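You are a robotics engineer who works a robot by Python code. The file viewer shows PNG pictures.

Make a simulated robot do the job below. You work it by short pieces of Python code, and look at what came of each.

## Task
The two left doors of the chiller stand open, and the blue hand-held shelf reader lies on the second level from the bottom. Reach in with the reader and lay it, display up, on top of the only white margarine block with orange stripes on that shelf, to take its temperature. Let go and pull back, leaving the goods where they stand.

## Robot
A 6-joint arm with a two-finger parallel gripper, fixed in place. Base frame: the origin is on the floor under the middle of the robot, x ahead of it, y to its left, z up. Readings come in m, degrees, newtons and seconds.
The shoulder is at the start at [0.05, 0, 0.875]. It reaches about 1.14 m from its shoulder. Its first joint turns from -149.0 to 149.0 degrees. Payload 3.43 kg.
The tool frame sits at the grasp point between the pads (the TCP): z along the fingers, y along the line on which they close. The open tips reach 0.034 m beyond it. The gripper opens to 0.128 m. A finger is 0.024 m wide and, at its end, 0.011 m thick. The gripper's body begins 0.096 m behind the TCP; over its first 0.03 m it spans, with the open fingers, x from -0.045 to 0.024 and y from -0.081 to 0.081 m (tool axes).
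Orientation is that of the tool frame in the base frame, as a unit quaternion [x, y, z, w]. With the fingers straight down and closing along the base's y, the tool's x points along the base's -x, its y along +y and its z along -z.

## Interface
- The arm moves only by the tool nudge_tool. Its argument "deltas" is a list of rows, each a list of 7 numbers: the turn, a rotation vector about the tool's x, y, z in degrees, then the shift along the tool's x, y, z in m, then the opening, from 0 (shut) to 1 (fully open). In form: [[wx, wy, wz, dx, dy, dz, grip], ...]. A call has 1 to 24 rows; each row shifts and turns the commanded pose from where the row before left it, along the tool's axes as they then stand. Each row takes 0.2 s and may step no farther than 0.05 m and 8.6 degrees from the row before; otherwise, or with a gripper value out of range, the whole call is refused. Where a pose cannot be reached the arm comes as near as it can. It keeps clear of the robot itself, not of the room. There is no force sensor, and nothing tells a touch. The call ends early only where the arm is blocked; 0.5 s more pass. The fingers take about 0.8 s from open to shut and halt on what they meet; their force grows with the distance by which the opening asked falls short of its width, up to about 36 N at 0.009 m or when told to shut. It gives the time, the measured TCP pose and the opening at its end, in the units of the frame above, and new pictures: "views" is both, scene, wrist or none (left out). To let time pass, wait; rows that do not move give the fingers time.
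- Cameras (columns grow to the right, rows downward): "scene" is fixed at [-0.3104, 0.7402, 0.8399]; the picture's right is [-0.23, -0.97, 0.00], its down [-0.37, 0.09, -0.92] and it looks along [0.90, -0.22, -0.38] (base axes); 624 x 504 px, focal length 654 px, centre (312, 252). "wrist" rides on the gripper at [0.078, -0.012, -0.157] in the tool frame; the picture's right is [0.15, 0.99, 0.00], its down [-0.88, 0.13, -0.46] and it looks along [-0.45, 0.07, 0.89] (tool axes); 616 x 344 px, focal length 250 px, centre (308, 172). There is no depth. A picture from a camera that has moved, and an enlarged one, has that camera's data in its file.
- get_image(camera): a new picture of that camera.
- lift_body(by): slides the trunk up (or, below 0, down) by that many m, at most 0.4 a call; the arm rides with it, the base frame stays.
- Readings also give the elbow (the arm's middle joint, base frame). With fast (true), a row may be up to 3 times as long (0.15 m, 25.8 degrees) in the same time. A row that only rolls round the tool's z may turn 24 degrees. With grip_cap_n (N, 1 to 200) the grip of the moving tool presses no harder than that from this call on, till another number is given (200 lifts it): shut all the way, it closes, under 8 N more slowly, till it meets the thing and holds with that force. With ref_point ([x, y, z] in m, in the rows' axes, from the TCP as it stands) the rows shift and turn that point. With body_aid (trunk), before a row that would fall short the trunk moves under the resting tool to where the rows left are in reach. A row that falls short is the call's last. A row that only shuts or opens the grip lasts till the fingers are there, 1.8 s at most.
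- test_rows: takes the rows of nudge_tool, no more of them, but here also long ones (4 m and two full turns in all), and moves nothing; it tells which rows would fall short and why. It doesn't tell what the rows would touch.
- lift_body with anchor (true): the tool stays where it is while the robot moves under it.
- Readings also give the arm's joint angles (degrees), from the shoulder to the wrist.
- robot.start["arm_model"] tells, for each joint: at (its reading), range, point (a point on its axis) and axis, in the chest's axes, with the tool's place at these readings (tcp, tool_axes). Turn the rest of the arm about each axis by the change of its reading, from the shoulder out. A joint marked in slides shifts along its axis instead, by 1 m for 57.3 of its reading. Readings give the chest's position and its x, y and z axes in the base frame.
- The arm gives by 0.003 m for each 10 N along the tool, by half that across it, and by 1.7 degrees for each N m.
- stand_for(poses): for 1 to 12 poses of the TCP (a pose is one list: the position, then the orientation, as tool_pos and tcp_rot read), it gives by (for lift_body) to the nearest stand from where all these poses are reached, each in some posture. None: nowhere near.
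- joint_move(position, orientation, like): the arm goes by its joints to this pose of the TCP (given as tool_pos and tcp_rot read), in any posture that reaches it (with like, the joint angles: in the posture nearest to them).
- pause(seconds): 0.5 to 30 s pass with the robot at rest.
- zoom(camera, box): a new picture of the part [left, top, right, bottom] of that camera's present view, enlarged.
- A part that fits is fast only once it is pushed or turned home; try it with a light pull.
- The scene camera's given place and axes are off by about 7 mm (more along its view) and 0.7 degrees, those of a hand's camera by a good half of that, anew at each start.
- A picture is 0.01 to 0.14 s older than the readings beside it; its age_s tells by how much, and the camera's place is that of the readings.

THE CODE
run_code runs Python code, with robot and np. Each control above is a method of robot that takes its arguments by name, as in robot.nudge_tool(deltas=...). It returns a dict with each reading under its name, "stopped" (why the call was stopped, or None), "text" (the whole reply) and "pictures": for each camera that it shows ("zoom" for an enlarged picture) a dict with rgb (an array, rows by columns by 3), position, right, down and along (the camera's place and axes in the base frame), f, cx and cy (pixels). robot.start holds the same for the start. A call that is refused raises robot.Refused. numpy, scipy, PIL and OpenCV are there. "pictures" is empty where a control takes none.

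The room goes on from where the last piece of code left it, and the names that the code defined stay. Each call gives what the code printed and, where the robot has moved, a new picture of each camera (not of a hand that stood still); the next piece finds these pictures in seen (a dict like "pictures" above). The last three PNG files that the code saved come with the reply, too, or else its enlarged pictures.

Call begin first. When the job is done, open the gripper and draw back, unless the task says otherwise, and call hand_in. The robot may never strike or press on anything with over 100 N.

Request:
begin()

```text
The code runs in /workdir/runs/start0.
time_s: 0.0
tool_pos: [0.5794, 0.1323, 0.6711]
tcp_rot: [0.0, 1.0, 0.0, 0.0]
finger_gap: 0.1281
joint angles: [-14.1, 94.4, 0.0, 1.5, 0.0, -94.4, 14.0]
elbow: [0.4848, 0.1102, 0.9101]
trunk travel left (down, up): [-0.35, 0.36]
chest position: [-0.0012, 0.0002, 0.8748]
chest axes: [[1.0, 0.0004, 0.0001], [-0.0004, 1.0, 0.0], [-0.0001, 0.0, 1.0]]
at 0 s; pictures: scene, wrist
```

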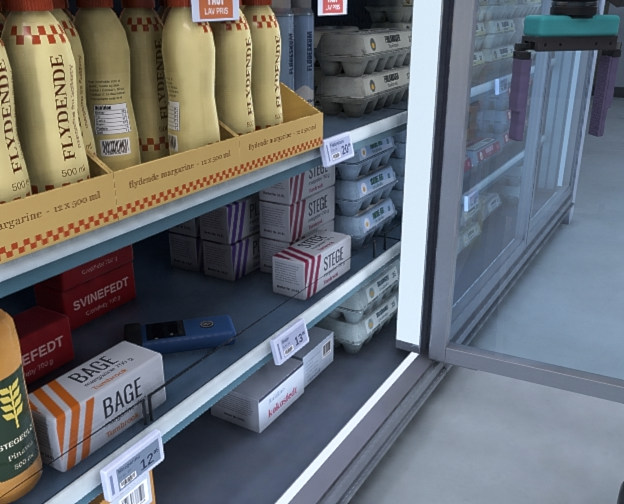

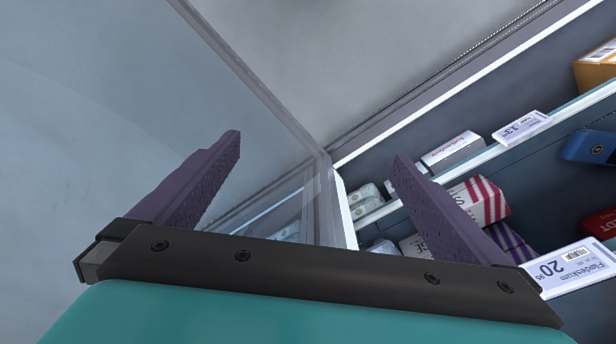

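```python
import json
s=robot.start
for k,v in s.items():
    if k!='pictures': print(k, v)
for c,p in s['pictures'].items():
    print(c,{k:(v if k!='rgb' else v.shape) for k,v in p.items()})
z=robot.zoom(camera='scene',box=[0,230,312,482])
z=robot.zoom(camera='scene',box=[100,280,260,400])
z=robot.zoom(camera='scene',box=[312,0,624,252])
```

```text
stopped None
text time_s: 0.0
tool_pos: [0.5794, 0.1323, 0.6711]
tcp_rot: [0.0, 1.0, 0.0, 0.0]
finger_gap: 0.1281
joint angles: [-14.1, 94.4, 0.0, 1.5, 0.0, -94.4, 14.0]
elbow: [0.4848, 0.1102, 0.9101]
trunk travel left (down, up): [-0.35, 0.36]
chest position: [-0.0012, 0.0002, 0.8748]
chest axes: [[1.0, 0.0004, 0.0001], [-0.0004, 1.0, 0.0], [-0.0001, 0.0, 1.0]]
time_s 0.0
tool_pos [0.5794, 0.1323, 0.6711]
tcp_rot [0.0, 1.0, 0.0, 0.0]
finger_gap 0.1281
joint angles [-14.1, 94.4, 0.0, 1.5, 0.0, -94.4, 14.0]
elbow [0.4848, 0.1102, 0.9101]
trunk travel left (down, up) [-0.35, 0.36]
chest position [-0.0012, 0.0002, 0.8748]
chest axes [[1.0, 0.0004, 0.0001], [-0.0004, 1.0, 0.0], [-0.0001, 0.0, 1.0]]
arm_model {'at': [-14.06, 94.36, 0.0, 1.53, 0.0, -94.36, 14.03], 'range': [[-147.0, 147.0], [38.0, 138.0], [0.0, 0.0], [0.0, 22.0], [-164.0, 164.0], [-115.0, 115.0], [-172.0, 172.0]], 'point': [[0.0501, 0.0, -0.1299], [0.0501, 0.0, 0.0001], [0.437, 0.0969, 0.0305], [0.4822, 0.1082, 0.0341], [0.4822, 0.1082, 0.0341], [0.5789, 0.1324, 0.0416], [0.5789, 0.1324, -0.0234]], 'axis': [[-0.0001, 0.0, -1.0], [0.2429, -0.97, -0.0001], [0.0, 0.0, 0.0], [0.9673, 0.2422, 0.0759], [0.9673, 0.2422, 0.0759], [0.2429, -0.97, 0.0], [-0.0001, 0.0, -1.0]], 'slides': [False, False, False, True, False, False, False], 'tcp': [0.5789, 0.1324, -0.2044], 'tool_axes': [[-1.0, -0.0004, 0.0001], [-0.0004, 1.0, 0.0], [-0.0001, 0.0, -1.0]]}
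scene {'position': array([-0.3104,  0.7402,  0.8399]), 'right': array([-0.2335, -0.9723,  0.    ]), 'down': array([-0.3719,  0.0893, -0.9239]), 'along': array([ 0.8984, -0.2158, -0.3825]), 'f': 653.5, 'cx': 312.0, 'cy': 252.0, 'age_s': 0.034, 'rgb': (504, 624, 3)}
wrist {'position': array([0.5011, 0.1224, 0.8281]), 'right': array([-1.478e-01,  9.890e-01,  1.000e-04]), 'down': array([0.8801, 0.1315, 0.4562]), 'along': array([ 0.4512,  0.0675, -0.8899]), 'f': 249.6, 'cx': 308.0, 'cy': 172.0, 'age_s': 0.035, 'rgb': (344, 616, 3)}
at 0 s; pictures: 002_zoom.png, 003_zoom.png, 004_zoom.png
```

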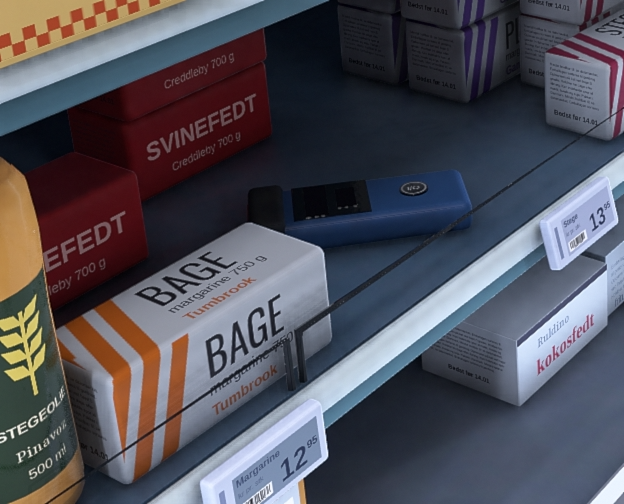

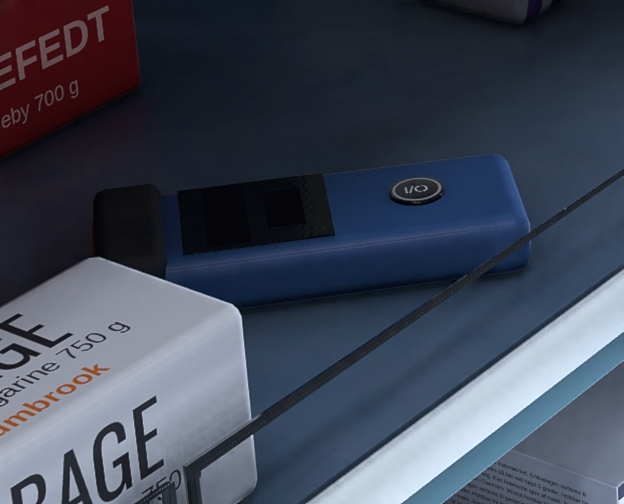

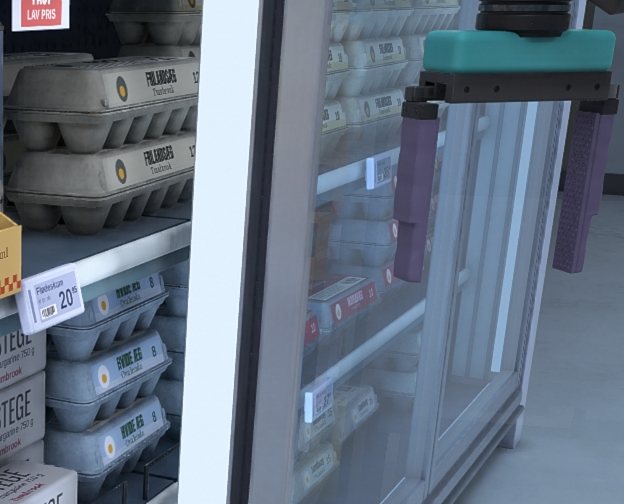

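```python
from scipy.spatial.transform import Rotation as R
from PIL import Image, ImageDraw
import cv2
def ray(p,u,v):
    d=np.array(p['along'])+np.array(p['right'])*(u-p['cx'])/p['f']+np.array(p['down'])*(v-p['cy'])/p['f']
    return np.array(p['position']),d/np.linalg.norm(d)
def tri(*obs):
    A=np.zeros((3,3));b=np.zeros(3);rs=[]
    for p,u,v in obs:
        o,d=ray(p,u,v);M=np.eye(3)-np.outer(d,d);A+=M;b+=M@o;rs.append((o,M))
    x=np.linalg.solve(A,b)
    return x.round(4),[round(float(np.linalg.norm(M@(x-o))),4) for o,M in rs]
def onz(p,u,v,z):
    o,d=ray(p,u,v);return (o+d*(z-o[2])/d[2]).round(4)
def proj(p,X):
    d=np.array(X)-p['position'];z=d@p['along']
    return np.array([p['cx']+p['f']*(d@p['right'])/z,p['cy']+p['f']*(d@p['down'])/z])
S0=s['pictures']['scene'];W0=s['pictures']['wrist']
print('button',tri((S0,207,323),(W0,598,149)))
print('tag13',tri((S0,290,343),(W0,522,128)))
print('tag20',tri((S0,338,150),(W0,570,266)))
print('door corner',tri((S0,418,350),(W0,333,167)))
z=robot.zoom(camera='wrist',box=[416,40,616,240])
z=robot.zoom(camera='wrist',box=[216,100,466,300])
```

```text
button (array([0.591 , 0.6974, 0.3675]), [0.0139, 0.0139])
tag13 (array([0.5809, 0.5723, 0.3203]), [0.0146, 0.0146])
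tag20 (array([0.6851, 0.464 , 0.6017]), [0.0128, 0.0128])
door corner (array([0.8249, 0.2435, 0.1138]), [0.0117, 0.0117])
at 0 s; pictures: 005_zoom.png, 006_zoom.png
```

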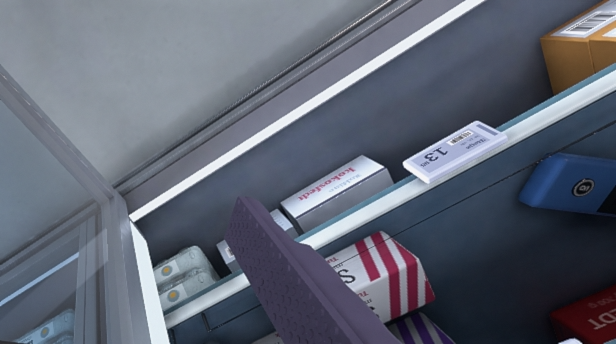

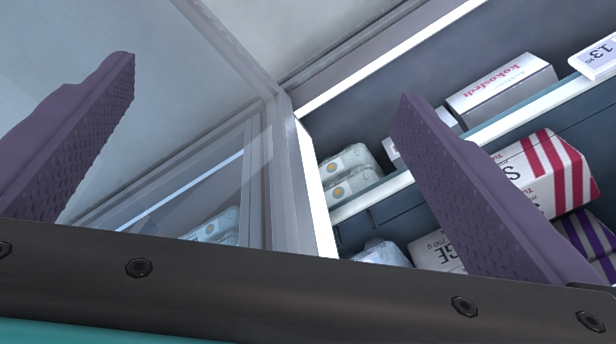

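```python
print('shelf2 front', [onz(S0,u,v,0.335) for u,v in [(60,497),(200,395),(330,298),(398,246)]])
print('shelf3 front', [onz(S0,u,v,0.61) for u,v in [(0,268),(150,213),(300,158),(405,116)]])
print('sill', [onz(S0,u,v,0.11) for u,v in [(280,500),(350,425),(415,355)]])
print('door bottom', [onz(S0,u,v,0.11) for u,v in [(445,365),(530,382),(624,402)]])
print('door bottom wrist', [onz(W0,u,v,0.11) for u,v in [(325,155),(250,75),(180,0)]])
print('sill wrist', [onz(W0,u,v,0.11) for u,v in [(335,165),(450,90),(575,2)]])
print('shelf2 wrist', [onz(W0,u,v,0.335) for u,v in [(355,227),(450,176),(612,88)]])
print('BAGE top', [onz(S0,u,v,0.41) for u,v in [(28,394),(124,341),(163,354),(70,412)]])
print('reader', [onz(S0,u,v,0.365) for u,v in [(124,329),(229,320),(235,335),(140,347)]])
Image.fromarray(S0['rgb']).resize((1248,1008),Image.LANCZOS).save('s0.png')
```

```text
shelf2 front [array([0.2777, 0.8736, 0.335 ]), array([0.4297, 0.7146, 0.335 ]), array([0.6664, 0.4736, 0.335 ]), array([0.8655, 0.275 , 0.335 ])]
shelf3 front [array([0.2575, 0.8824, 0.61  ]), array([0.3768, 0.7542, 0.61  ]), array([0.5703, 0.5461, 0.61  ]), array([0.8287, 0.2897, 0.61  ])]
sill [array([0.4549, 0.6065, 0.11  ]), array([0.6049, 0.4507, 0.11  ]), array([0.7994, 0.2496, 0.11  ])]
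door bottom [array([0.7484, 0.2042, 0.11  ]), array([0.6518, 0.0669, 0.11  ]), array([ 0.5508, -0.0694,  0.11  ])]
door bottom wrist [array([0.7983, 0.2206, 0.11  ]), array([ 0.5977, -0.0212,  0.11  ]), array([ 0.4537, -0.1938,  0.11  ])]
sill wrist [array([0.8277, 0.2583, 0.11  ]), array([0.555 , 0.5278, 0.11  ]), array([0.3179, 0.742 , 0.11  ])]
shelf2 wrist [array([0.8867, 0.299 , 0.335 ]), array([0.7141, 0.4757, 0.335 ]), array([0.4893, 0.7027, 0.335 ])]
BAGE top [array([0.367 , 0.9069, 0.41  ]), array([0.4634, 0.8045, 0.41  ]), array([0.419 , 0.7564, 0.41  ]), array([0.3209, 0.8575, 0.41  ])]
reader [array([0.5805, 0.8121, 0.365 ]), array([0.572 , 0.6578, 0.365 ]), array([0.5244, 0.6548, 0.365 ]), array([0.5219, 0.789 , 0.365 ])]
at 0 s; pictures: s0.png
```

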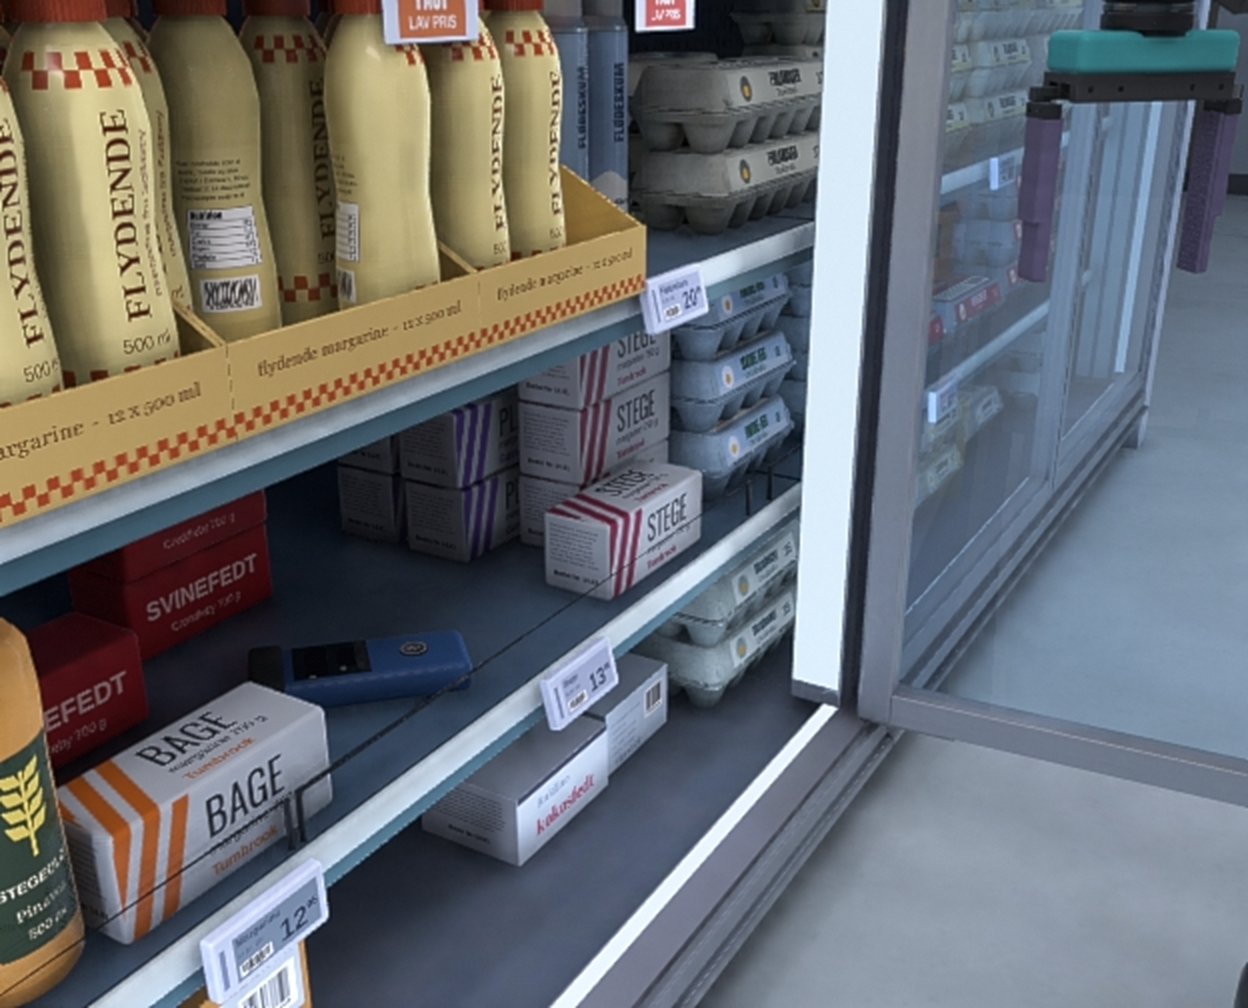

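```python
cur={'p':np.array(s['tool_pos']),'R':R.from_quat(s['tcp_rot']),'g':1.0,'r':s}
def upd(r):
    cur['p']=np.array(r['tool_pos']);cur['R']=R.from_quat(r['tcp_rot']);cur['r']=r
def rows_to(p1,R1,g=None,step=0.03,astep=6.0,p0=None,R0=None):
    p0=cur['p'] if p0 is None else p0; R0=cur['R'] if R0 is None else R0
    g=cur['g'] if g is None else g
    p1=np.array(p1,float)
    rv=(R0.inv()*R1).as_rotvec()
    n=max(1,int(np.ceil(max(np.linalg.norm(p1-p0)/step,np.degrees(np.linalg.norm(rv))/astep))))
    rows=[];Rk=R0
    for k in range(n):
        d=Rk.inv().apply((p1-p0)/n)
        rows.append([*np.degrees(rv/n),*d,g]);Rk=Rk*R.from_rotvec(rv/n)
    return [[float(x) for x in r] for r in rows]
def show(r):
    print({k:r[k] for k in ['time_s','tool_pos','tcp_rot','finger_gap','joint angles','chest position','stopped'] if k in r})
def goto(p1,R1=None,g=None,step=0.03,astep=6.0,views='both',**kw):
    R1=cur['R'] if R1 is None else R1
    rows=rows_to(p1,R1,g,step,astep)
    if g is not None: cur['g']=g
    for i in range(0,len(rows),24):
        r=robot.nudge_tool(deltas=rows[i:i+24],views=views,**kw);upd(r)
        if r['stopped']: print('STOPPED',r['text']);break
    show(r);print('err',(cur['p']-p1).round(4),np.degrees((R1.inv()*cur['R']).magnitude()).round(2))
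    return r
rows=rows_to([0.44,0.40,0.6711],R.from_euler('z',45,degrees=True)*cur['R'])
print(robot.test_rows(deltas=rows)['text'])
r=goto([0.44,0.40,0.6711],R.from_euler('z',45,degrees=True)*cur['R'])
V1=r['pictures']
```

```text
every row is in reach
{'time_s': 2.8, 'tool_pos': [0.4384, 0.3991, 0.6696], 'tcp_rot': [-0.384, 0.923, -0.001, 0.0], 'finger_gap': 0.1281, 'joint angles': [-45.9, 94.3, 0.0, 2.2, -0.1, -94.3, 0.7], 'chest position': [-0.0012, 0.0002, 0.8748], 'stopped': None}
err [-0.0016 -0.0009 -0.0015] 0.21
at 3 s; pictures: scene, wrist
```

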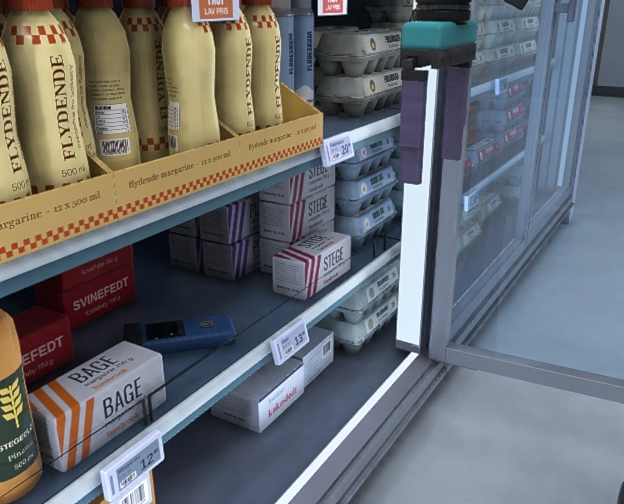

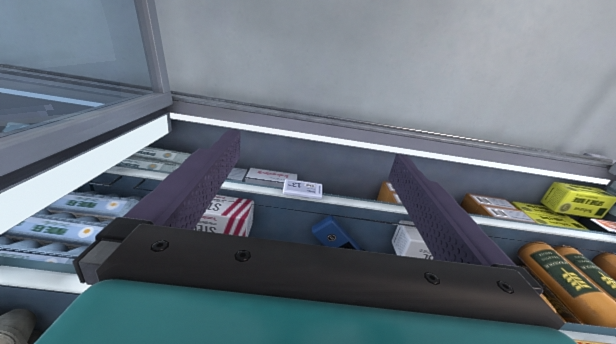

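```python
r=robot.lift_body(by=-0.27);upd(r);show(r)
V2={'scene':robot.get_image(camera='scene')['pictures']['scene'],'wrist':robot.get_image(camera='wrist')['pictures']['wrist']}
z=robot.zoom(camera='scene',box=[324,0,624,400])
```

```text
{'time_s': 6.7, 'tool_pos': [0.4376, 0.4009, 0.4008], 'tcp_rot': [-0.384, 0.923, 0.0, 0.0], 'finger_gap': 0.1281, 'joint angles': [-45.8, 94.1, 0.0, 2.2, 0.0, -94.1, 0.7], 'chest position': [-0.0004, -0.0005, 0.6082], 'stopped': None}
at 7 s; pictures: scene, wrist, 013_zoom.png
```

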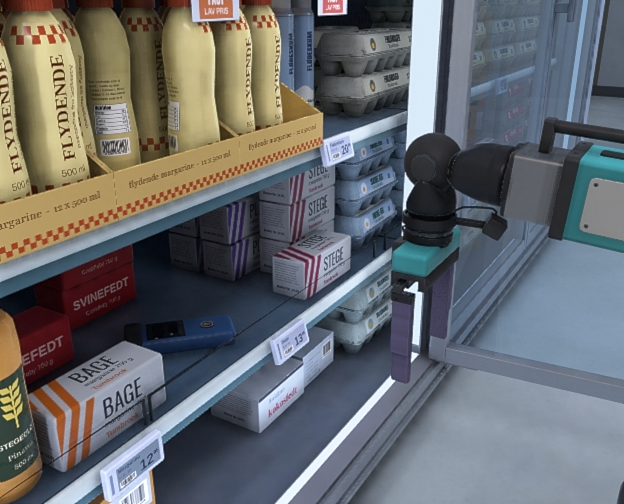

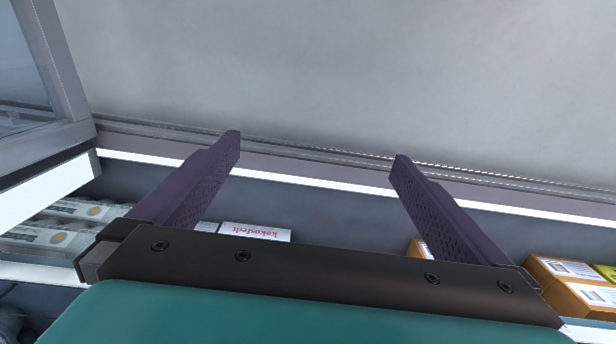

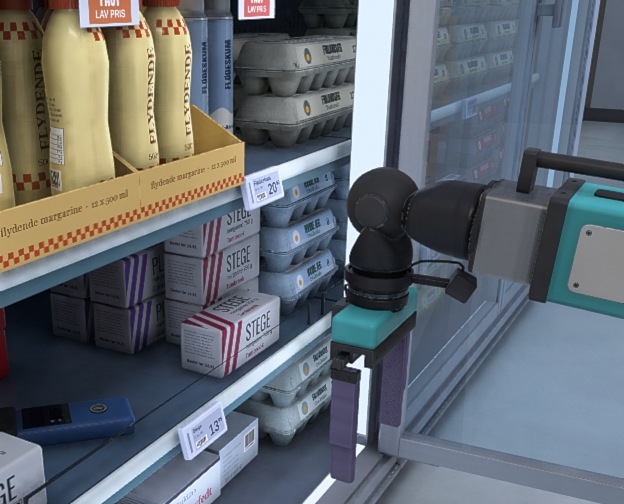

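```python
am=s['arm_model']
from scipy.optimize import least_squares
def fk(q,chest):
    T=np.eye(4);Ts=[]
    for i in range(7):
        dq=q[i]-am['at'][i];ax=np.array(am['axis'][i]);pt=np.array(am['point'][i]);M=np.eye(4)
        if np.linalg.norm(ax)>0:
            ax=ax/np.linalg.norm(ax)
            if am['slides'][i]: M[:3,3]=ax*dq/57.3
            else:
                Rm=R.from_rotvec(ax*np.radians(dq)).as_matrix();M[:3,:3]=Rm;M[:3,3]=pt-Rm@pt
        T=T@M;Ts.append(T.copy())
    p=T[:3,:3]@np.array(am['tcp'])+T[:3,3]+np.array(chest)
    Rt=R.from_matrix(T[:3,:3]@np.array(am['tool_axes']).T)
    return p,Rt,Ts
print(fk(r['joint angles'],r['chest position'])[0],r['tool_pos'])
idx=[0,1,3,4,5,6]
def ik(p,Rt,chest,q0):
    def f(x):
        q=np.zeros(7);q[idx]=x
        pp,RR,_=fk(q,chest);return np.r_[pp-p,0.3*(Rt.inv()*RR).as_rotvec()]
    o=least_squares(f,np.array(q0)[idx]);q=np.zeros(7);q[idx]=o.x
    return q.round(1),round(o.cost,7)
def ori(yaw,pitch,top=True):
    y,p=np.radians([yaw,pitch])
    z=np.array([np.cos(y)*np.cos(p),np.sin(y)*np.cos(p),-np.sin(p)])
    x=np.array([np.cos(y)*np.sin(p),np.sin(y)*np.sin(p),np.cos(p)])*(1 if top else -1)
    return R.from_matrix(np.c_[x,np.cross(z,x),z])
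ch=r['chest position']
for P,yw,pt in [([0.44,0.44,0.47],45,20),([0.46,0.50,0.46],70,25),([0.55,0.70,0.36],90,30),([0.39,0.83,0.43],90,30),([0.39,0.83,0.43],120,25)]:
    for q0 in ([-45,90,0,5,40,-50,160],[-45,90,0,5,-40,-50,-160],[-45,90,0,5,140,50,0],[-45,90,0,5,-140,50,0]):
        print(P,yw,pt,ik(P,ori(yw,pt),ch,q0))
```

```text
[0.43801867 0.39878163 0.40217562] [0.4376, 0.4009, 0.4008]
[0.44, 0.44, 0.47] 45 20 (array([-50.7,  81.4,   0. ,  -9. , -25.2, -12.7, 206.6]), np.float64(0.0))
[0.44, 0.44, 0.47] 45 20 (array([ -50.7,   81.4,    0. ,   -9. ,  -25.2,  -12.7, -153.4]), np.float64(0.0))
[0.44, 0.44, 0.47] 45 20 (array([-50.7,  81.4,   0. ,  -9. , 154.8,  12.6,  26.6]), np.float64(0.0))
[0.44, 0.44, 0.47] 45 20 (array([ -50.7,   81.4,    0. ,   -9. , -205.2,   12.6,   26.6]), np.float64(0.0))
[0.46, 0.5, 0.46] 70 25 (array([-41.1,  84.3,   0. ,  -4.3,  52.1, -33.8, 120. ]), np.float64(0.0))
[0.46, 0.5, 0.46] 70 25 (array([ -41.1,   84.3,    0. ,   -4.3,   52.1,  -33.8, -240. ]), np.float64(0.0))
[0.46, 0.5, 0.46] 70 25 (array([-41.1,  84.3,   0. ,  -4.3, 232.1,  33.8, -60. ]), np.float64(0.0))
[0.46, 0.5, 0.46] 70 25 (array([ -41.1,   84.3,    0. ,   -4.3, -127.9,   33.8,  -60. ]), np.float64(0.0))
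[0.55, 0.7, 0.36] 90 30 (array([-44.3,  79.8,   0. ,  10.9,  58.1, -46.9, 105.1]), np.float64(0.0))
[0.55, 0.7, 0.36] 90 30 (array([ -44.3,   79.8,    0. ,   10.9,   58.1,  -46.9, -254.9]), np.float64(0.0))
[0.55, 0.7, 0.36] 90 30 (array([-44.3,  79.8,   0. ,  10.9, 238.2,  46.9, -74.9]), np.float64(0.0))
[0.55, 0.7, 0.36] 90 30 (array([ -44.3,   79.8,    0. ,   10.9, -121.8,   46.9,  -74.9]), np.float64(0.0))
[0.39, 0.83, 0.43] 90 30 (array([-61.1,  85.5,   0. ,  10.7,  43.6, -37.3, 127.5]), np.float64(0.0))
[0.39, 0.83, 0.43] 90 30 (array([ -61.1,   85.5,    0. ,   10.7,   43.6,  -37.3, -232.5]), np.float64(0.0))
[0.39, 0.83, 0.43] 90 30 (array([-61.1,  85.5,   0. ,  10.7, 223.6,  37.3, -52.5]), np.float64(0.0))
[0.39, 0.83, 0.43] 90 30 (array([ -61.1,   85.5,    0. ,   10.7, -136.4,   37.3,  -52.5]), np.float64(0.0))
[0.39, 0.83, 0.43] 120 25 (array([-54.7,  84.6,   0. ,  15.2,  64.9, -65.4,  95.7]), np.float64(0.0))
[0.39, 0.83, 0.43] 120 25 (array([ -54.7,   84.6,    0. ,   15.2,   64.9,  -65.4, -264.3]), np.float64(0.0))
[0.39, 0.83, 0.43] 120 25 (array([-54.7,  84.6,   0. ,  15.2, 245. ,  65.4, -84.3]), np.float64(0.0))
[0.39, 0.83, 0.43] 120 25 (array([ -54.7,   84.6,    0. ,   15.2, -115. ,   65.4,  -84.3]), np.float64(0.0))
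at 7 s; pictures: none, as the robot has not moved
```

```python
def tcp_from_wc(wc,Rt): return np.array(wc)+Rt.apply([0,0,0.246])
wc=np.array([0.495,0.315,0.645])
r=goto(tcp_from_wc(wc,ori(90,90)),ori(90,90),astep=8)
rows=[];p0=cur['p'];R0=cur['R']
for pt in np.linspace(90,35,9)[1:]:
    Rn=ori(90,pt);pn=tcp_from_wc(wc,Rn);rows+=rows_to(pn,Rn,p0=p0,R0=R0,step=0.045,astep=8.5);p0,R0=pn,Rn
print(len(rows),robot.test_rows(deltas=rows)['text'])
r=robot.nudge_tool(deltas=rows,views='both');upd(r);show(r);V3=r['pictures']
```

```text
{'time_s': 10.5, 'tool_pos': [0.4948, 0.3128, 0.3986], 'tcp_rot': [0.709, 0.705, -0.001, -0.001], 'finger_gap': 0.1281, 'joint angles': [-35.1, 93.9, 0.0, 1.5, 0.1, -93.9, 125.4], 'chest position': [-0.0004, -0.0005, 0.6082], 'stopped': None}
err [-0.0002 -0.0022 -0.0004] 0.36
8 every row is in reach
{'time_s': 12.6, 'tool_pos': [0.4933, 0.5163, 0.5036], 'tcp_rot': [0.626, 0.628, 0.328, -0.325], 'finger_gap': 0.1281, 'joint angles': [-35.3, 94.0, 0.0, 1.4, 47.7, -64.3, 115.3], 'chest position': [-0.0004, -0.0005, 0.6082], 'stopped': None}
at 13 s; pictures: scene, wrist
```

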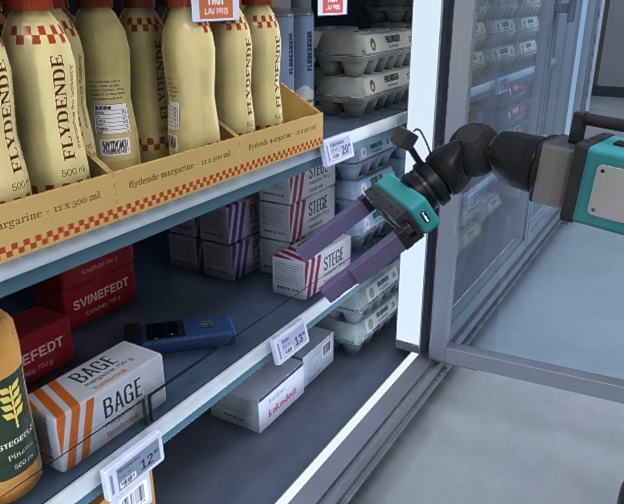

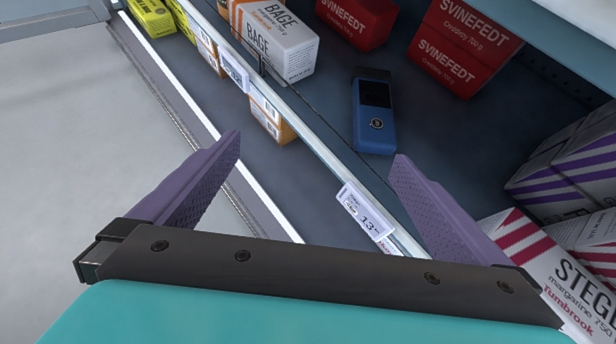

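```python
A1=robot.zoom(camera='wrist',box=[300,50,500,162])['pictures']['zoom']
A2=robot.zoom(camera='wrist',box=[170,0,370,112])['pictures']['zoom']
print({k:v for k,v in A1.items() if k!='rgb'})
r=goto([0.35,0.66,0.47],ori(90,30));V4=r['pictures']
```

```text
{'position': array([0.4821, 0.4336, 0.6568]), 'right': array([0.9887, 0.0833, 0.1248]), 'down': array([ 0.132 , -0.8786, -0.459 ]), 'along': array([ 0.0714,  0.4704, -0.8796]), 'f': 766.6, 'cx': 25.4, 'cy': 374.7, 'age_s': 0.038}
{'time_s': 14.6, 'tool_pos': [0.3513, 0.658, 0.4702], 'tcp_rot': [0.612, 0.612, 0.353, -0.355], 'finger_gap': 0.1281, 'joint angles': [-55.9, 88.5, 0.0, 1.0, 45.5, -43.1, 124.9], 'chest position': [-0.0004, -0.0005, 0.6082], 'stopped': None}
err [ 0.0013 -0.002   0.0002] 0.19
at 15 s; pictures: scene, wrist, 019_zoom.png, 020_zoom.png
```

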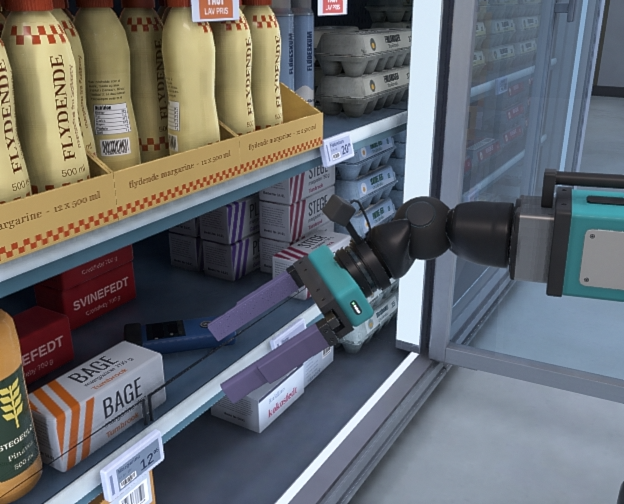

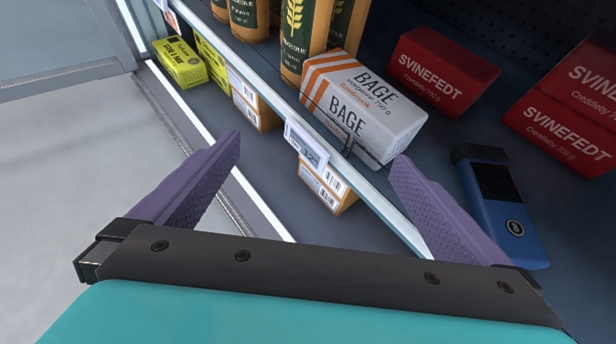

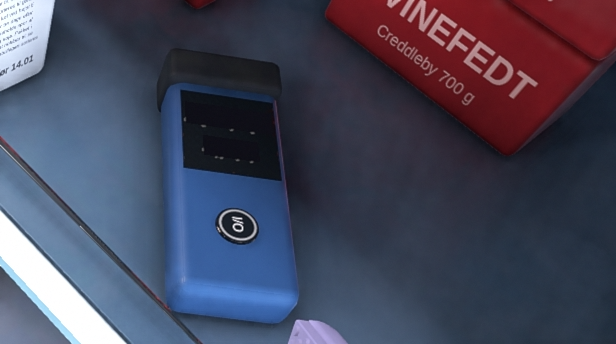

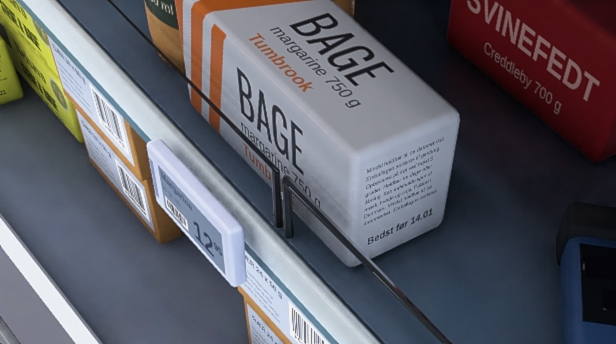

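```python
B1=robot.zoom(camera='wrist',box=[376,135,616,275])['pictures']['zoom']
B2=robot.zoom(camera='wrist',box=[236,40,476,180])['pictures']['zoom']
B3=robot.zoom(camera='scene',box=[190,170,460,410])['pictures']['zoom']
print(B1['rgb'].shape,B2['rgb'].shape,B3['rgb'].shape)
```

```text
(344, 616, 3) (344, 616, 3) (504, 624, 3)
at 15 s; pictures: 023_zoom.png, 024_zoom.png, 025_zoom.png
```

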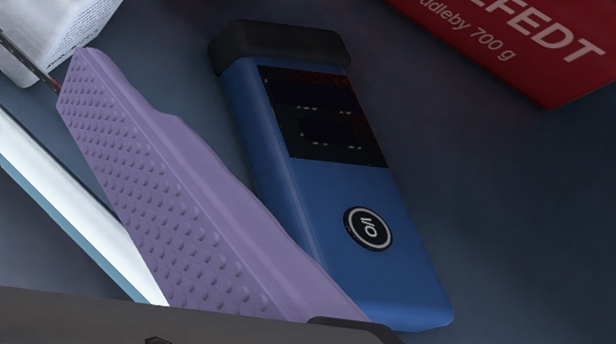

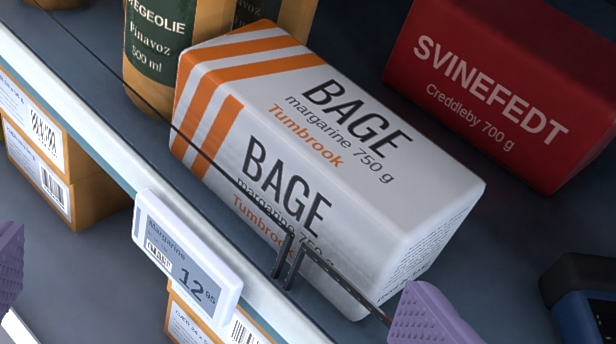

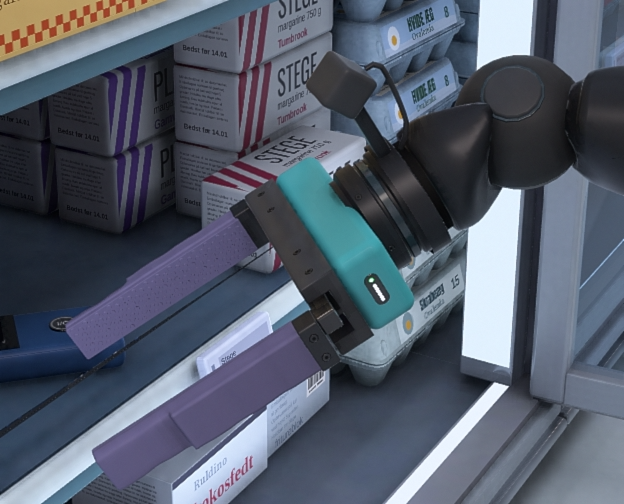

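```python
def ab(X): 
    X=np.array(X);return np.array([X[0]*0.7133+X[1]*0.7009,-X[0]*0.7009+X[1]*0.7133,X[2]]).round(4)
def T(name,*o):
    x,e=tri(*o);print(name,x,'ab',ab(x),e);return x
btn=T('button',(A1,237,226),(B1,368,229))
d1=T('disp near L',(A1,183,168),(B1,290,157))
d2=T('disp near R',(A1,281,181),(B1,388,167))
d3=T('disp far L',(A1,181,90),(B1,257,65))
d4=T('disp far R',(A1,273,101),(B1,345,74))
T('svinefedt corner',(A1,508,155),(B1,549,110))
T('bage top back right',(A2,459,114),(B2,485,184))
T('bage top front right',(A2,356,146),(B2,400,243))
T('bage bottom front right',(A2,352,266),(B2,355,321))
T('bage top front left',(A2,192,8),(B2,181,53))
T('rail post L top',(A2,276,168),(B2,291,232))
T('rail post R top',(A2,286,180),(B2,303,246))
T('rail post L bot',(A2,279,226),(B2,275,276))
T('rail post R bot',(A2,289,237),(B2,287,289))
T('tag top L',(A2,158,141),(B2,143,189))
T('tag top R',(A2,243,232),(B2,241,284))
print()
T('button3',(A1,237,226),(B1,368,229),(V1['wrist'],331.5,237),(W0,598,149))
T('button4',(A1,237,226),(B1,368,229),(S0,207,323))
```

```text
button [0.6012 0.6819 0.3721] ab [0.9068 0.065  0.3721] [0.0013, 0.0013]
disp near L [0.5753 0.7166 0.3703] ab [0.9126 0.1079 0.3703] [0.001, 0.001]
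disp near R [0.627  0.7175 0.371 ] ab [0.9501 0.0723 0.371 ] [0.0009, 0.0009]
disp far L [0.575  0.773  0.3702] ab [0.9519 0.1484 0.3702] [0.0011, 0.0011]
disp far R [0.6267 0.775  0.3708] ab [0.9902 0.1136 0.3708] [0.0013, 0.0013]
svinefedt corner [0.7819 0.7873 0.3494] ab [1.1095 0.0135 0.3494] [0.0013, 0.0013]
bage top back right [0.4991 0.8027 0.4122] ab [0.9186 0.2227 0.4122] [0.0009, 0.0009]
bage top front right [0.4505 0.757  0.4141] ab [0.8519 0.2242 0.4141] [0.0045, 0.0045]
bage bottom front right [0.4527 0.7572 0.3434] ab [0.8536 0.2228 0.3434] [0.0016, 0.0016]
bage top front left [0.3364 0.9138 0.3807] ab [0.8804 0.416  0.3807] [0.0029, 0.0029]
rail post L top [0.4077 0.7849 0.3768] ab [0.8409 0.2741 0.3768] [0.0011, 0.0011]
rail post R top [0.4142 0.7768 0.3766] ab [0.8399 0.2638 0.3766] [0.0013, 0.0013]
rail post L bot [0.4079 0.7832 0.3403] ab [0.8399 0.2728 0.3403] [0.0011, 0.0011]
rail post R bot [0.4149 0.7748 0.3409] ab [0.839  0.2619 0.3409] [0.0013, 0.0013]
tag top L [0.3249 0.8412 0.3369] ab [0.8213 0.3723 0.3369] [0.0015, 0.0015]
tag top R [0.3887 0.7758 0.3384] ab [0.821  0.2809 0.3384] [0.0013, 0.0013]

button3 [0.5888 0.678  0.3887] ab [0.8952 0.0709 0.3887] [0.0103, 0.0059, 0.0113, 0.0089]
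button4 [0.6089 0.6907 0.3545] ab [0.9184 0.0659 0.3545] [0.0063, 0.0075, 0.0092]
at 15 s; pictures: none, as the robot has not moved
```

```python
def plane(p,u1,v1,u2,v2):
    o,d1=ray(p,u1,v1);_,d2=ray(p,u2,v2);n=np.cross(d1,d2);return o,n/np.linalg.norm(n)
def hit(p,u,v,pl):
    o,d=ray(p,u,v);return o+d*((pl[0]-o)@pl[1])/(d@pl[1])
pl=plane(V3['wrist'],497,0,616,92)
for u,v in [(0,297),(160,230),(320,164)]: print(ab(hit(S0,u,v,pl)))
r=goto([0.30,0.74,0.48],ori(90,30));V5=r['pictures']
C2=robot.zoom(camera='wrist',box=[290,90,560,241])['pictures']['zoom']
r=goto([0.51,0.555,0.46],ori(90,32));V6=r['pictures']
D1=robot.zoom(camera='wrist',box=[290,50,530,184])['pictures']['zoom']
D2=robot.zoom(camera='wrist',box=[120,0,360,134])['pictures']['zoom']
```

```text
[0.1823 0.812  0.8982]
[0.1168 0.9203 0.9314]
[-2.3683  5.1338  2.1982]
{'time_s': 15.9, 'tool_pos': [0.2975, 0.7417, 0.4806], 'tcp_rot': [0.613, 0.612, 0.352, -0.353], 'finger_gap': 0.1281, 'joint angles': [-64.9, 89.7, 0.0, 3.7, 36.5, -38.2, 136.7], 'chest position': [-0.0004, -0.0005, 0.6082], 'stopped': None}
err [-0.0025  0.0017  0.0006] 0.2
{'time_s': 18.2, 'tool_pos': [0.5142, 0.5559, 0.4585], 'tcp_rot': [0.615, 0.621, 0.345, -0.344], 'finger_gap': 0.1281, 'joint angles': [-36.7, 88.2, 0.0, 3.4, 53.3, -58.6, 109.2], 'chest position': [-0.0004, -0.0005, 0.6082], 'stopped': None}
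err [ 0.0042  0.0009 -0.0015] 0.56
at 18 s; pictures: scene, wrist, 027_zoom.png, 029_zoom.png, 030_zoom.png
```

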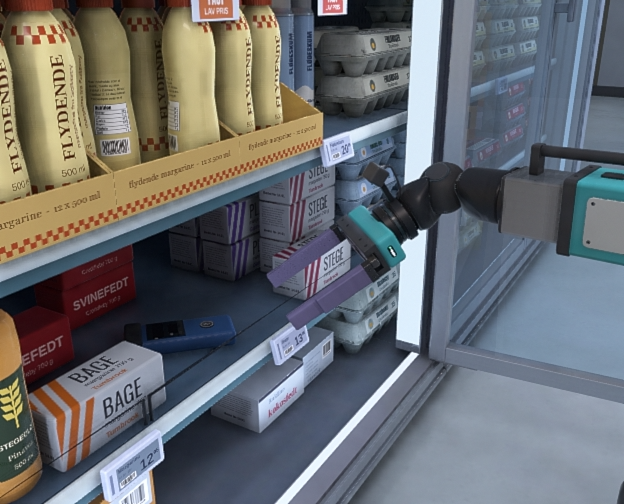

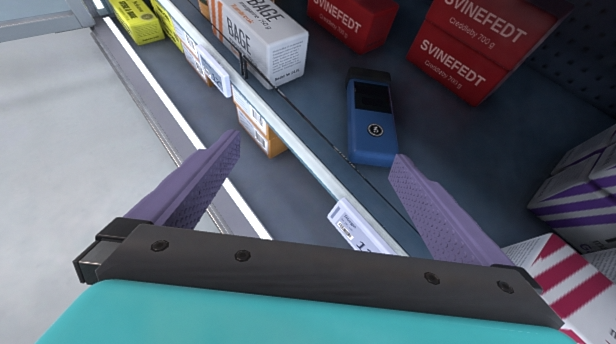

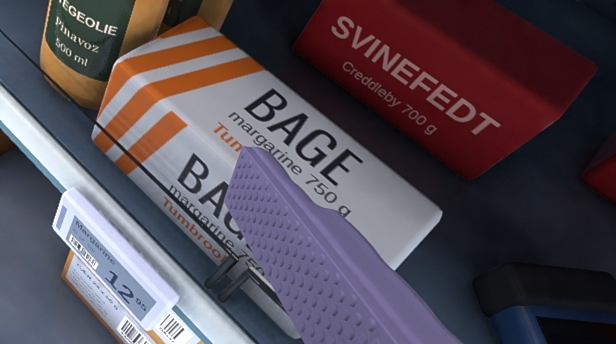

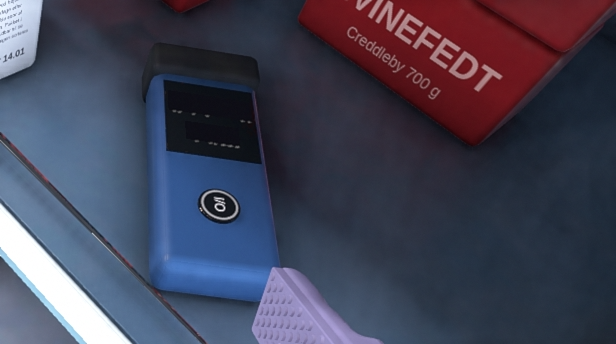

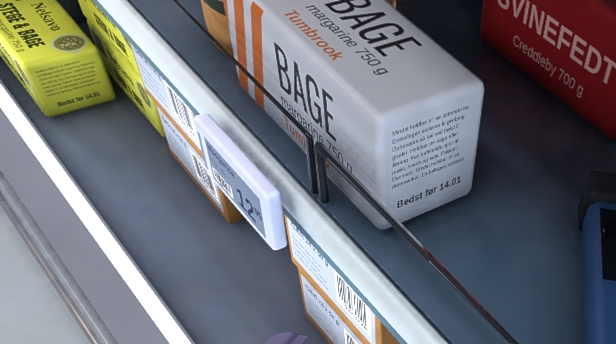

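```python
Z0=robot.zoom(camera='scene',box=[0,230,312,482])['pictures']['zoom']
Z1=robot.zoom(camera='scene',box=[100,280,260,400])['pictures']['zoom']
Z2=robot.zoom(camera='scene',box=[230,120,478,320])['pictures']['zoom']
obs={
'btn':[(A1,237,226,'w'),(B1,368,229,'w'),(D1,219,206,'w'),(V1['wrist'],331.5,237,'w'),(W0,598,149,'w'),(Z1,416,190,'s')],
'dnl':[(A1,183,168,'w'),(B1,290,157,'w'),(D1,166,151,'w'),(Z1,335,235,'s')],
'dnr':[(A1,281,181,'w'),(B1,388,167,'w'),(D1,262,164,'w'),(Z1,324,173,'s')],
'dfl':[(A1,181,90,'w'),(B1,257,65,'w'),(D1,164,80,'w'),(Z1,183,255,'s')],
'dfr':[(A1,273,101,'w'),(B1,345,74,'w'),(D1,252,93,'w'),(Z1,179,190,'s')],
'sv':[(A1,508,155,'w'),(B1,549,110,'w'),(D1,474,146,'w'),(Z0,271,137,'s')],
'btbr':[(A2,459,114,'w'),(B2,485,184,'w'),(C2,441,212,'w'),(D2,483,86,'w'),(Z0,247,223,'s')],
'bbfr':[(A2,352,266,'w'),(B2,355,321,'w'),(D2,385,229,'w')],
'rLt':[(A2,276,168,'w'),(B2,291,232,'w'),(D2,309,135,'w'),(Z0,287,338,'s')],
'rRb':[(A2,289,237,'w'),(B2,287,289,'w'),(D2,325,202,'w'),(C2,222,299,'w'),(Z0,303,381,'s')],
'rLb':[(A2,279,226,'w'),(B2,275,276,'w'),(D2,314,192,'w'),(C2,210,287,'w'),(Z0,292,390,'s')],
'tagL':[(A2,158,141,'w'),(B2,143,189,'w'),(D2,206,114,'w'),(C2,72,189,'w')],
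'bstripe':[(B2,324,63,'w'),(C2,263,68,'w'),(Z0,107,296,'s')],
'bstripe2':[(B2,244,106,'w'),(C2,188,124,'w'),(Z0,189,334,'s')],
}
def adj(p,c):
    q=dict(p);M=np.c_[p['right'],p['down'],p['along']]
    return q,M
def corr(p,kind,x):
    off=x[:6] if kind=='w' else x[6:12]
    M=np.c_[p['right'],p['down'],p['along']];q=dict(p)
    q['position']=np.array(p['position'])+M@off[:3];M2=M@R.from_rotvec(off[3:]).as_matrix()
    q['right'],q['down'],q['along']=M2.T;return q
def BA(obs):
    names=list(obs)
    x0=np.r_[np.zeros(12),np.concatenate([tri(*[o[:3] for o in obs[n]])[0] for n in names])]
    def f(x):
        res=[x[:3]/0.004,x[3:6]/np.radians(0.4),x[6:9]/0.007,x[9:12]/np.radians(0.7)]
        for i,n in enumerate(names):
            X=x[12+3*i:15+3*i]
            for p,u,v,k in obs[n]:
                res.append((proj(corr(p,k,x),X)-[u,v])/(p['f']*(0.004 if k=='w' else 0.0015)))
        return np.concatenate(res)
    o=least_squares(f,x0,loss='soft_l1');x=o.x
    print('cost',o.cost,'w',x[:3].round(4),np.degrees(x[3:6]).round(2),'s',x[6:9].round(4),np.degrees(x[9:12]).round(2))
    for i,n in enumerate(names):
        X=x[12+3*i:15+3*i];print(n,X.round(4),ab(X),[np.linalg.norm(proj(corr(p,k,x),X)-[u,v]).round(1).item() for p,u,v,k in obs[n]])
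    return x
X=BA(obs)
```

```text
cost 11.486841549916123 w [-0.0048 -0.0015 -0.0001] [ 0.2  -0.64 -0.69] s [-0.0008 -0.0004  0.0028] [1.06 0.15 0.05]
btn [0.5912 0.6862 0.3729] [0.9027 0.0751 0.3729] [0.7, 1.3, 0.6, 0.2, 0.2, 2.2]
dnl [0.5643 0.7195 0.3719] [0.9068 0.1177 0.3719] [1.0, 0.3, 0.7, 1.0]
dnr [0.6159 0.7212 0.3724] [0.9448 0.0827 0.3724] [0.9, 0.8, 0.7, 1.0]
dfl [0.563  0.7756 0.3718] [0.9452 0.1586 0.3718] [0.6, 0.7, 1.1, 0.5]
dfr [0.6141 0.7773 0.3728] [0.9828 0.124  0.3728] [1.3, 1.5, 0.6, 1.3]
sv [0.7724 0.796  0.3473] [1.1089 0.0264 0.3473] [1.1, 1.1, 1.4, 2.4]
btbr [0.4869 0.8024 0.4149] [0.9097 0.2311 0.4149] [0.6, 0.6, 0.7, 1.1, 0.7]
bbfr [0.4418 0.757  0.3468] [0.8457 0.2303 0.3468] [0.3, 1.2, 1.2]
rLt [0.3964 0.7804 0.3826] [0.8297 0.2788 0.3826] [1.7, 0.6, 0.7, 0.6]
rRb [0.4039 0.7738 0.3448] [0.8305 0.2689 0.3448] [0.8, 1.3, 1.1, 1.4, 0.2]
rLb [0.3967 0.7805 0.3451] [0.83   0.2787 0.3451] [0.9, 0.3, 2.5, 2.3, 1.2]
tagL [0.3166 0.8293 0.3489] [0.807  0.3697 0.3489] [1.9, 3.1, 1.3, 0.9]
bstripe [0.4071 0.8792 0.418 ] [0.9066 0.3418 0.418 ] [3.1, 0.5, 3.5]
bstripe2 [0.3632 0.8317 0.4157] [0.842  0.3387 0.4157] [0.6, 2.4, 1.4]
at 18 s; pictures: 032_zoom.png, 033_zoom.png, 034_zoom.png
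```

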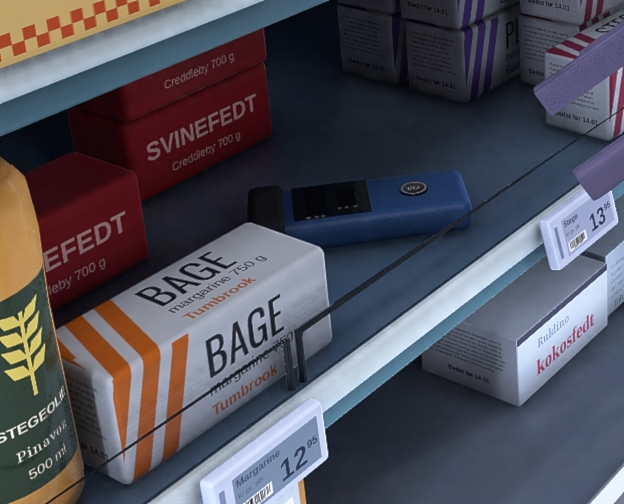

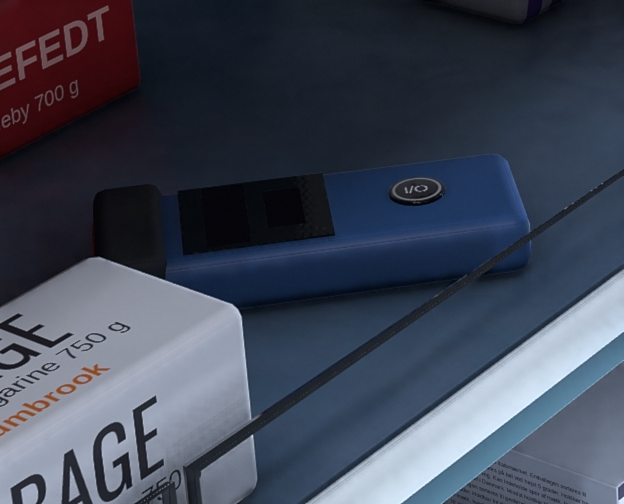

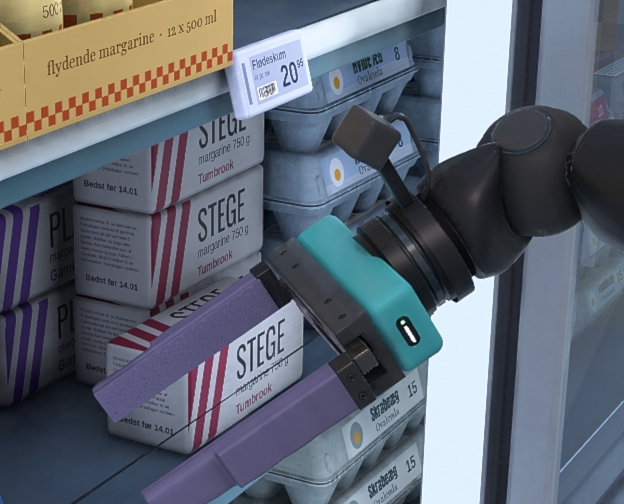

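```python
cw=lambda p:corr(p,'w',X); cs=lambda p:corr(p,'s',X)
def tp(v,r=None):
    r=r or cur['r'];return np.array(r['tool_pos'])+R.from_quat(r['tcp_rot']).apply(v)
for sy in (1,-1):
    for sx in (1,-1):
        P=tp([sx*0.010,sy*0.064,0.034]);print(sy,sx,proj(cs(Z2),P).round(0),proj(cs(Z0),P).round(0),proj(Z2,P).round(0),proj(cw(V6['wrist']),P).round(0))
def O(name,p,u,v,z): x=onz(p,u,v,z);print(name,x,ab(x));return x
O('rd near R top',cs(Z1),503,154,0.371);O('rd near L top',cs(Z1),527,212,0.371);O('rd near L bot',cs(Z1),528,268,0.345)
O('head far R',cs(Z1),95,192,0.375);O('head far L',cs(Z1),100,255,0.375)
O('head far L',cw(D1),155,42,0.375);O('head far R',cw(D1),257,57,0.375)
O('near L bot',cw(D1),152,290,0.346);O('near L bot',cw(A1),167,310,0.346);O('near R bot',cw(A1),292,322,0.346)
O('bage TBL',cw(B2),266,19,0.417);O('bage TFL',cw(B2),181,53,0.417);O('bage TBR',cw(B2),485,184,0.417);O('bage TFR',cw(B2),400,243,0.417)
O('bage TBL',cw(C2),194,15,0.417);O('bage TFL',cw(C2),117,62,0.417)
O('bage TFL',cs(Z0),113,378,0.417);O('bage TFR',cs(Z0),324,249,0.417)
O('red bottom',cw(C2),470,180,0.346);O('red bottom',cw(C2),295,50,0.346)
T('red top',(cw(C2),505,122),(cs(Z0),135,172))
O('bottle',cw(C2),95,110,0.346)
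O('stege bot',cs(Z2),195,453,0.346);O('stege bot',cs(Z2),108,430,0.346);O('stege top',cs(Z2),107,345,0.417)
# shelf lines
for u,v in [(60,497),(200,395),(330,298)]: O('shelf2 edge',cs(S0),u,v,0.345)
for u,v in [(150,406),(400,290),(600,128)]: O('rail',cs(Z0),u,v,0.383)
O('rail',cs(Z1),620,173,0.383);O('rail',cs(Z1),260,421,0.383);O('rail',cw(D1),160,294,0.383);O('rail',cw(D1),0,134,0.383)
for a0 in (0.81,0.82,0.84):
    pl=(np.array([0.7133,0.7009,0])*a0,np.array([0.7133,0.7009,0]))
    print(a0,[ab(hit(cs(S0),u,v,pl)) for u,v in [(0,297),(160,230),(300,172),(0,281),(0,263)]])
T('tag20',(cs(S0),338,150),(cw(W0),570,266))
```

```text
1 1 [ 99. 392.] [539.  91.] [102. 361.] [398. 156.]
1 -1 [117. 417.] [553. 111.] [120. 385.] [390. 177.]
-1 1 [144. 488.] [575. 168.] [147. 456.] [241. 132.]
-1 -1 [164. 515.] [590. 189.] [167. 483.] [241. 155.]
rd near R top [0.6191 0.6496 0.371 ] [0.8969 0.0294 0.371 ]
rd near L top [0.5677 0.6465 0.371 ] [0.8581 0.0632 0.371 ]
rd near L bot [0.5704 0.6469 0.345 ] [0.8603 0.0616 0.345 ]
head far R [0.6161 0.8083 0.375 ] [1.006  0.1447 0.375 ]
head far L [0.5642 0.8053 0.375 ] [0.9669 0.179  0.375 ]
head far L [0.5562 0.8049 0.375 ] [0.9609 0.1843 0.375 ]
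head far R [0.6187 0.8079 0.375 ] [1.0076 0.1426 0.375 ]
near L bot [0.5646 0.6483 0.346 ] [0.8571 0.0667 0.346 ]
near L bot [0.5645 0.6491 0.346 ] [0.8576 0.0673 0.346 ]
near R bot [0.6289 0.6534 0.346 ] [0.9066 0.0253 0.346 ]
bage TBL [0.3725 0.9123 0.417 ] [0.9051 0.3897 0.417 ]
bage TFL [0.3267 0.8657 0.417 ] [0.8398 0.3885 0.417 ]
bage TBR [0.4852 0.7995 0.417 ] [0.9065 0.2302 0.417 ]
bage TFR [0.4369 0.7517 0.417 ] [0.8385 0.23   0.417 ]
bage TBL [0.3712 0.9144 0.417 ] [0.9057 0.3921 0.417 ]
bage TFL [0.3271 0.8671 0.417 ] [0.8411 0.3892 0.417 ]
bage TFL [0.3266 0.8677 0.417 ] [0.8411 0.39   0.417 ]
bage TFR [0.438 0.754 0.417] [0.8409 0.2308 0.417 ]
red bottom [0.584  0.8836 0.346 ] [1.0359 0.2209 0.346 ]
red bottom [0.4789 0.9842 0.346 ] [1.0314 0.3664 0.346 ]
red top [0.5472 0.8729 0.4229] ab [1.0021 0.2391 0.4229] [0.0088, 0.0088]
bottle [0.3289 0.8951 0.346 ] [0.862  0.4079 0.346 ]
stege bot [0.6937 0.5049 0.346 ] [ 0.8487 -0.1261  0.346 ]
stege bot [0.7451 0.5565 0.346 ] [ 0.9215 -0.1253  0.346 ]
stege top [0.731  0.5583 0.417 ] [ 0.9127 -0.1141  0.417 ]
shelf2 edge [0.2891 0.8697 0.345 ] [0.8158 0.4177 0.345 ]
shelf2 edge [0.4457 0.7103 0.345 ] [0.8158 0.1943 0.345 ]
shelf2 edge [0.6938 0.4643 0.345 ] [ 0.8203 -0.1551  0.345 ]
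rail [0.3453 0.8547 0.383 ] [0.8454 0.3676 0.383 ]
rail [0.4336 0.7089 0.383 ] [0.8062 0.2017 0.383 ]
rail [0.6432 0.5294 0.383 ] [ 0.8299 -0.0732  0.383 ]
rail [0.5685 0.6098 0.383 ] [0.8329 0.0365 0.383 ]
rail [0.4238 0.7515 0.383 ] [0.829 0.239 0.383]
rail [0.5584 0.6211 0.383 ] [0.8336 0.0516 0.383 ]
rail [0.4777 0.7003 0.383 ] [0.8316 0.1647 0.383 ]
0.81 [array([0.81  , 0.4445, 0.5909]), array([0.81  , 0.2453, 0.5939]), array([ 0.81  , -0.045 ,  0.5972]), array([0.81  , 0.4417, 0.6054]), array([0.81  , 0.4386, 0.6214])]
0.82 [array([0.82  , 0.4386, 0.5861]), array([0.82  , 0.2355, 0.5891]), array([ 0.82  , -0.0605,  0.5924]), array([0.82  , 0.4358, 0.6008]), array([0.82  , 0.4326, 0.6171])]
0.84 [array([0.84  , 0.4269, 0.5764]), array([0.84  , 0.216 , 0.5794]), array([ 0.84  , -0.0913,  0.5829]), array([0.84  , 0.424 , 0.5916]), array([0.84  , 0.4207, 0.6086])]
tag20 [0.6838 0.4566 0.6096] ab [ 0.8078 -0.1536  0.6096] [0.0001, 0.0001]
at 18 s; pictures: none, as the robot has not moved
```

```python
r=goto([0.475,0.545,0.48],ori(90,30))
rows=[[0,0,-15,0,0,0,1.0]]*12
print(robot.test_rows(deltas=rows)['text'])
q=np.array(r['joint angles']);q2=q.copy();q2[6]-=15
print((cur['R'].inv()*fk(q2,r['chest position'])[1]).as_rotvec(degrees=True))
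```

```text
{'time_s': 19.0, 'tool_pos': [0.4735, 0.5445, 0.4824], 'tcp_rot': [0.616, 0.612, 0.351, -0.351], 'finger_gap': 0.1281, 'joint angles': [-38.2, 90.0, 0.0, 1.0, 53.0, -57.4, 112.2], 'chest position': [-0.0003, -0.0005, 0.6082], 'stopped': None}
err [-0.0015 -0.0005  0.0024] 0.59
every row is in reach
[-2.60466607e-01 -6.73224085e-03 -1.49201319e+01]
at 19 s; pictures: scene, wrist
```

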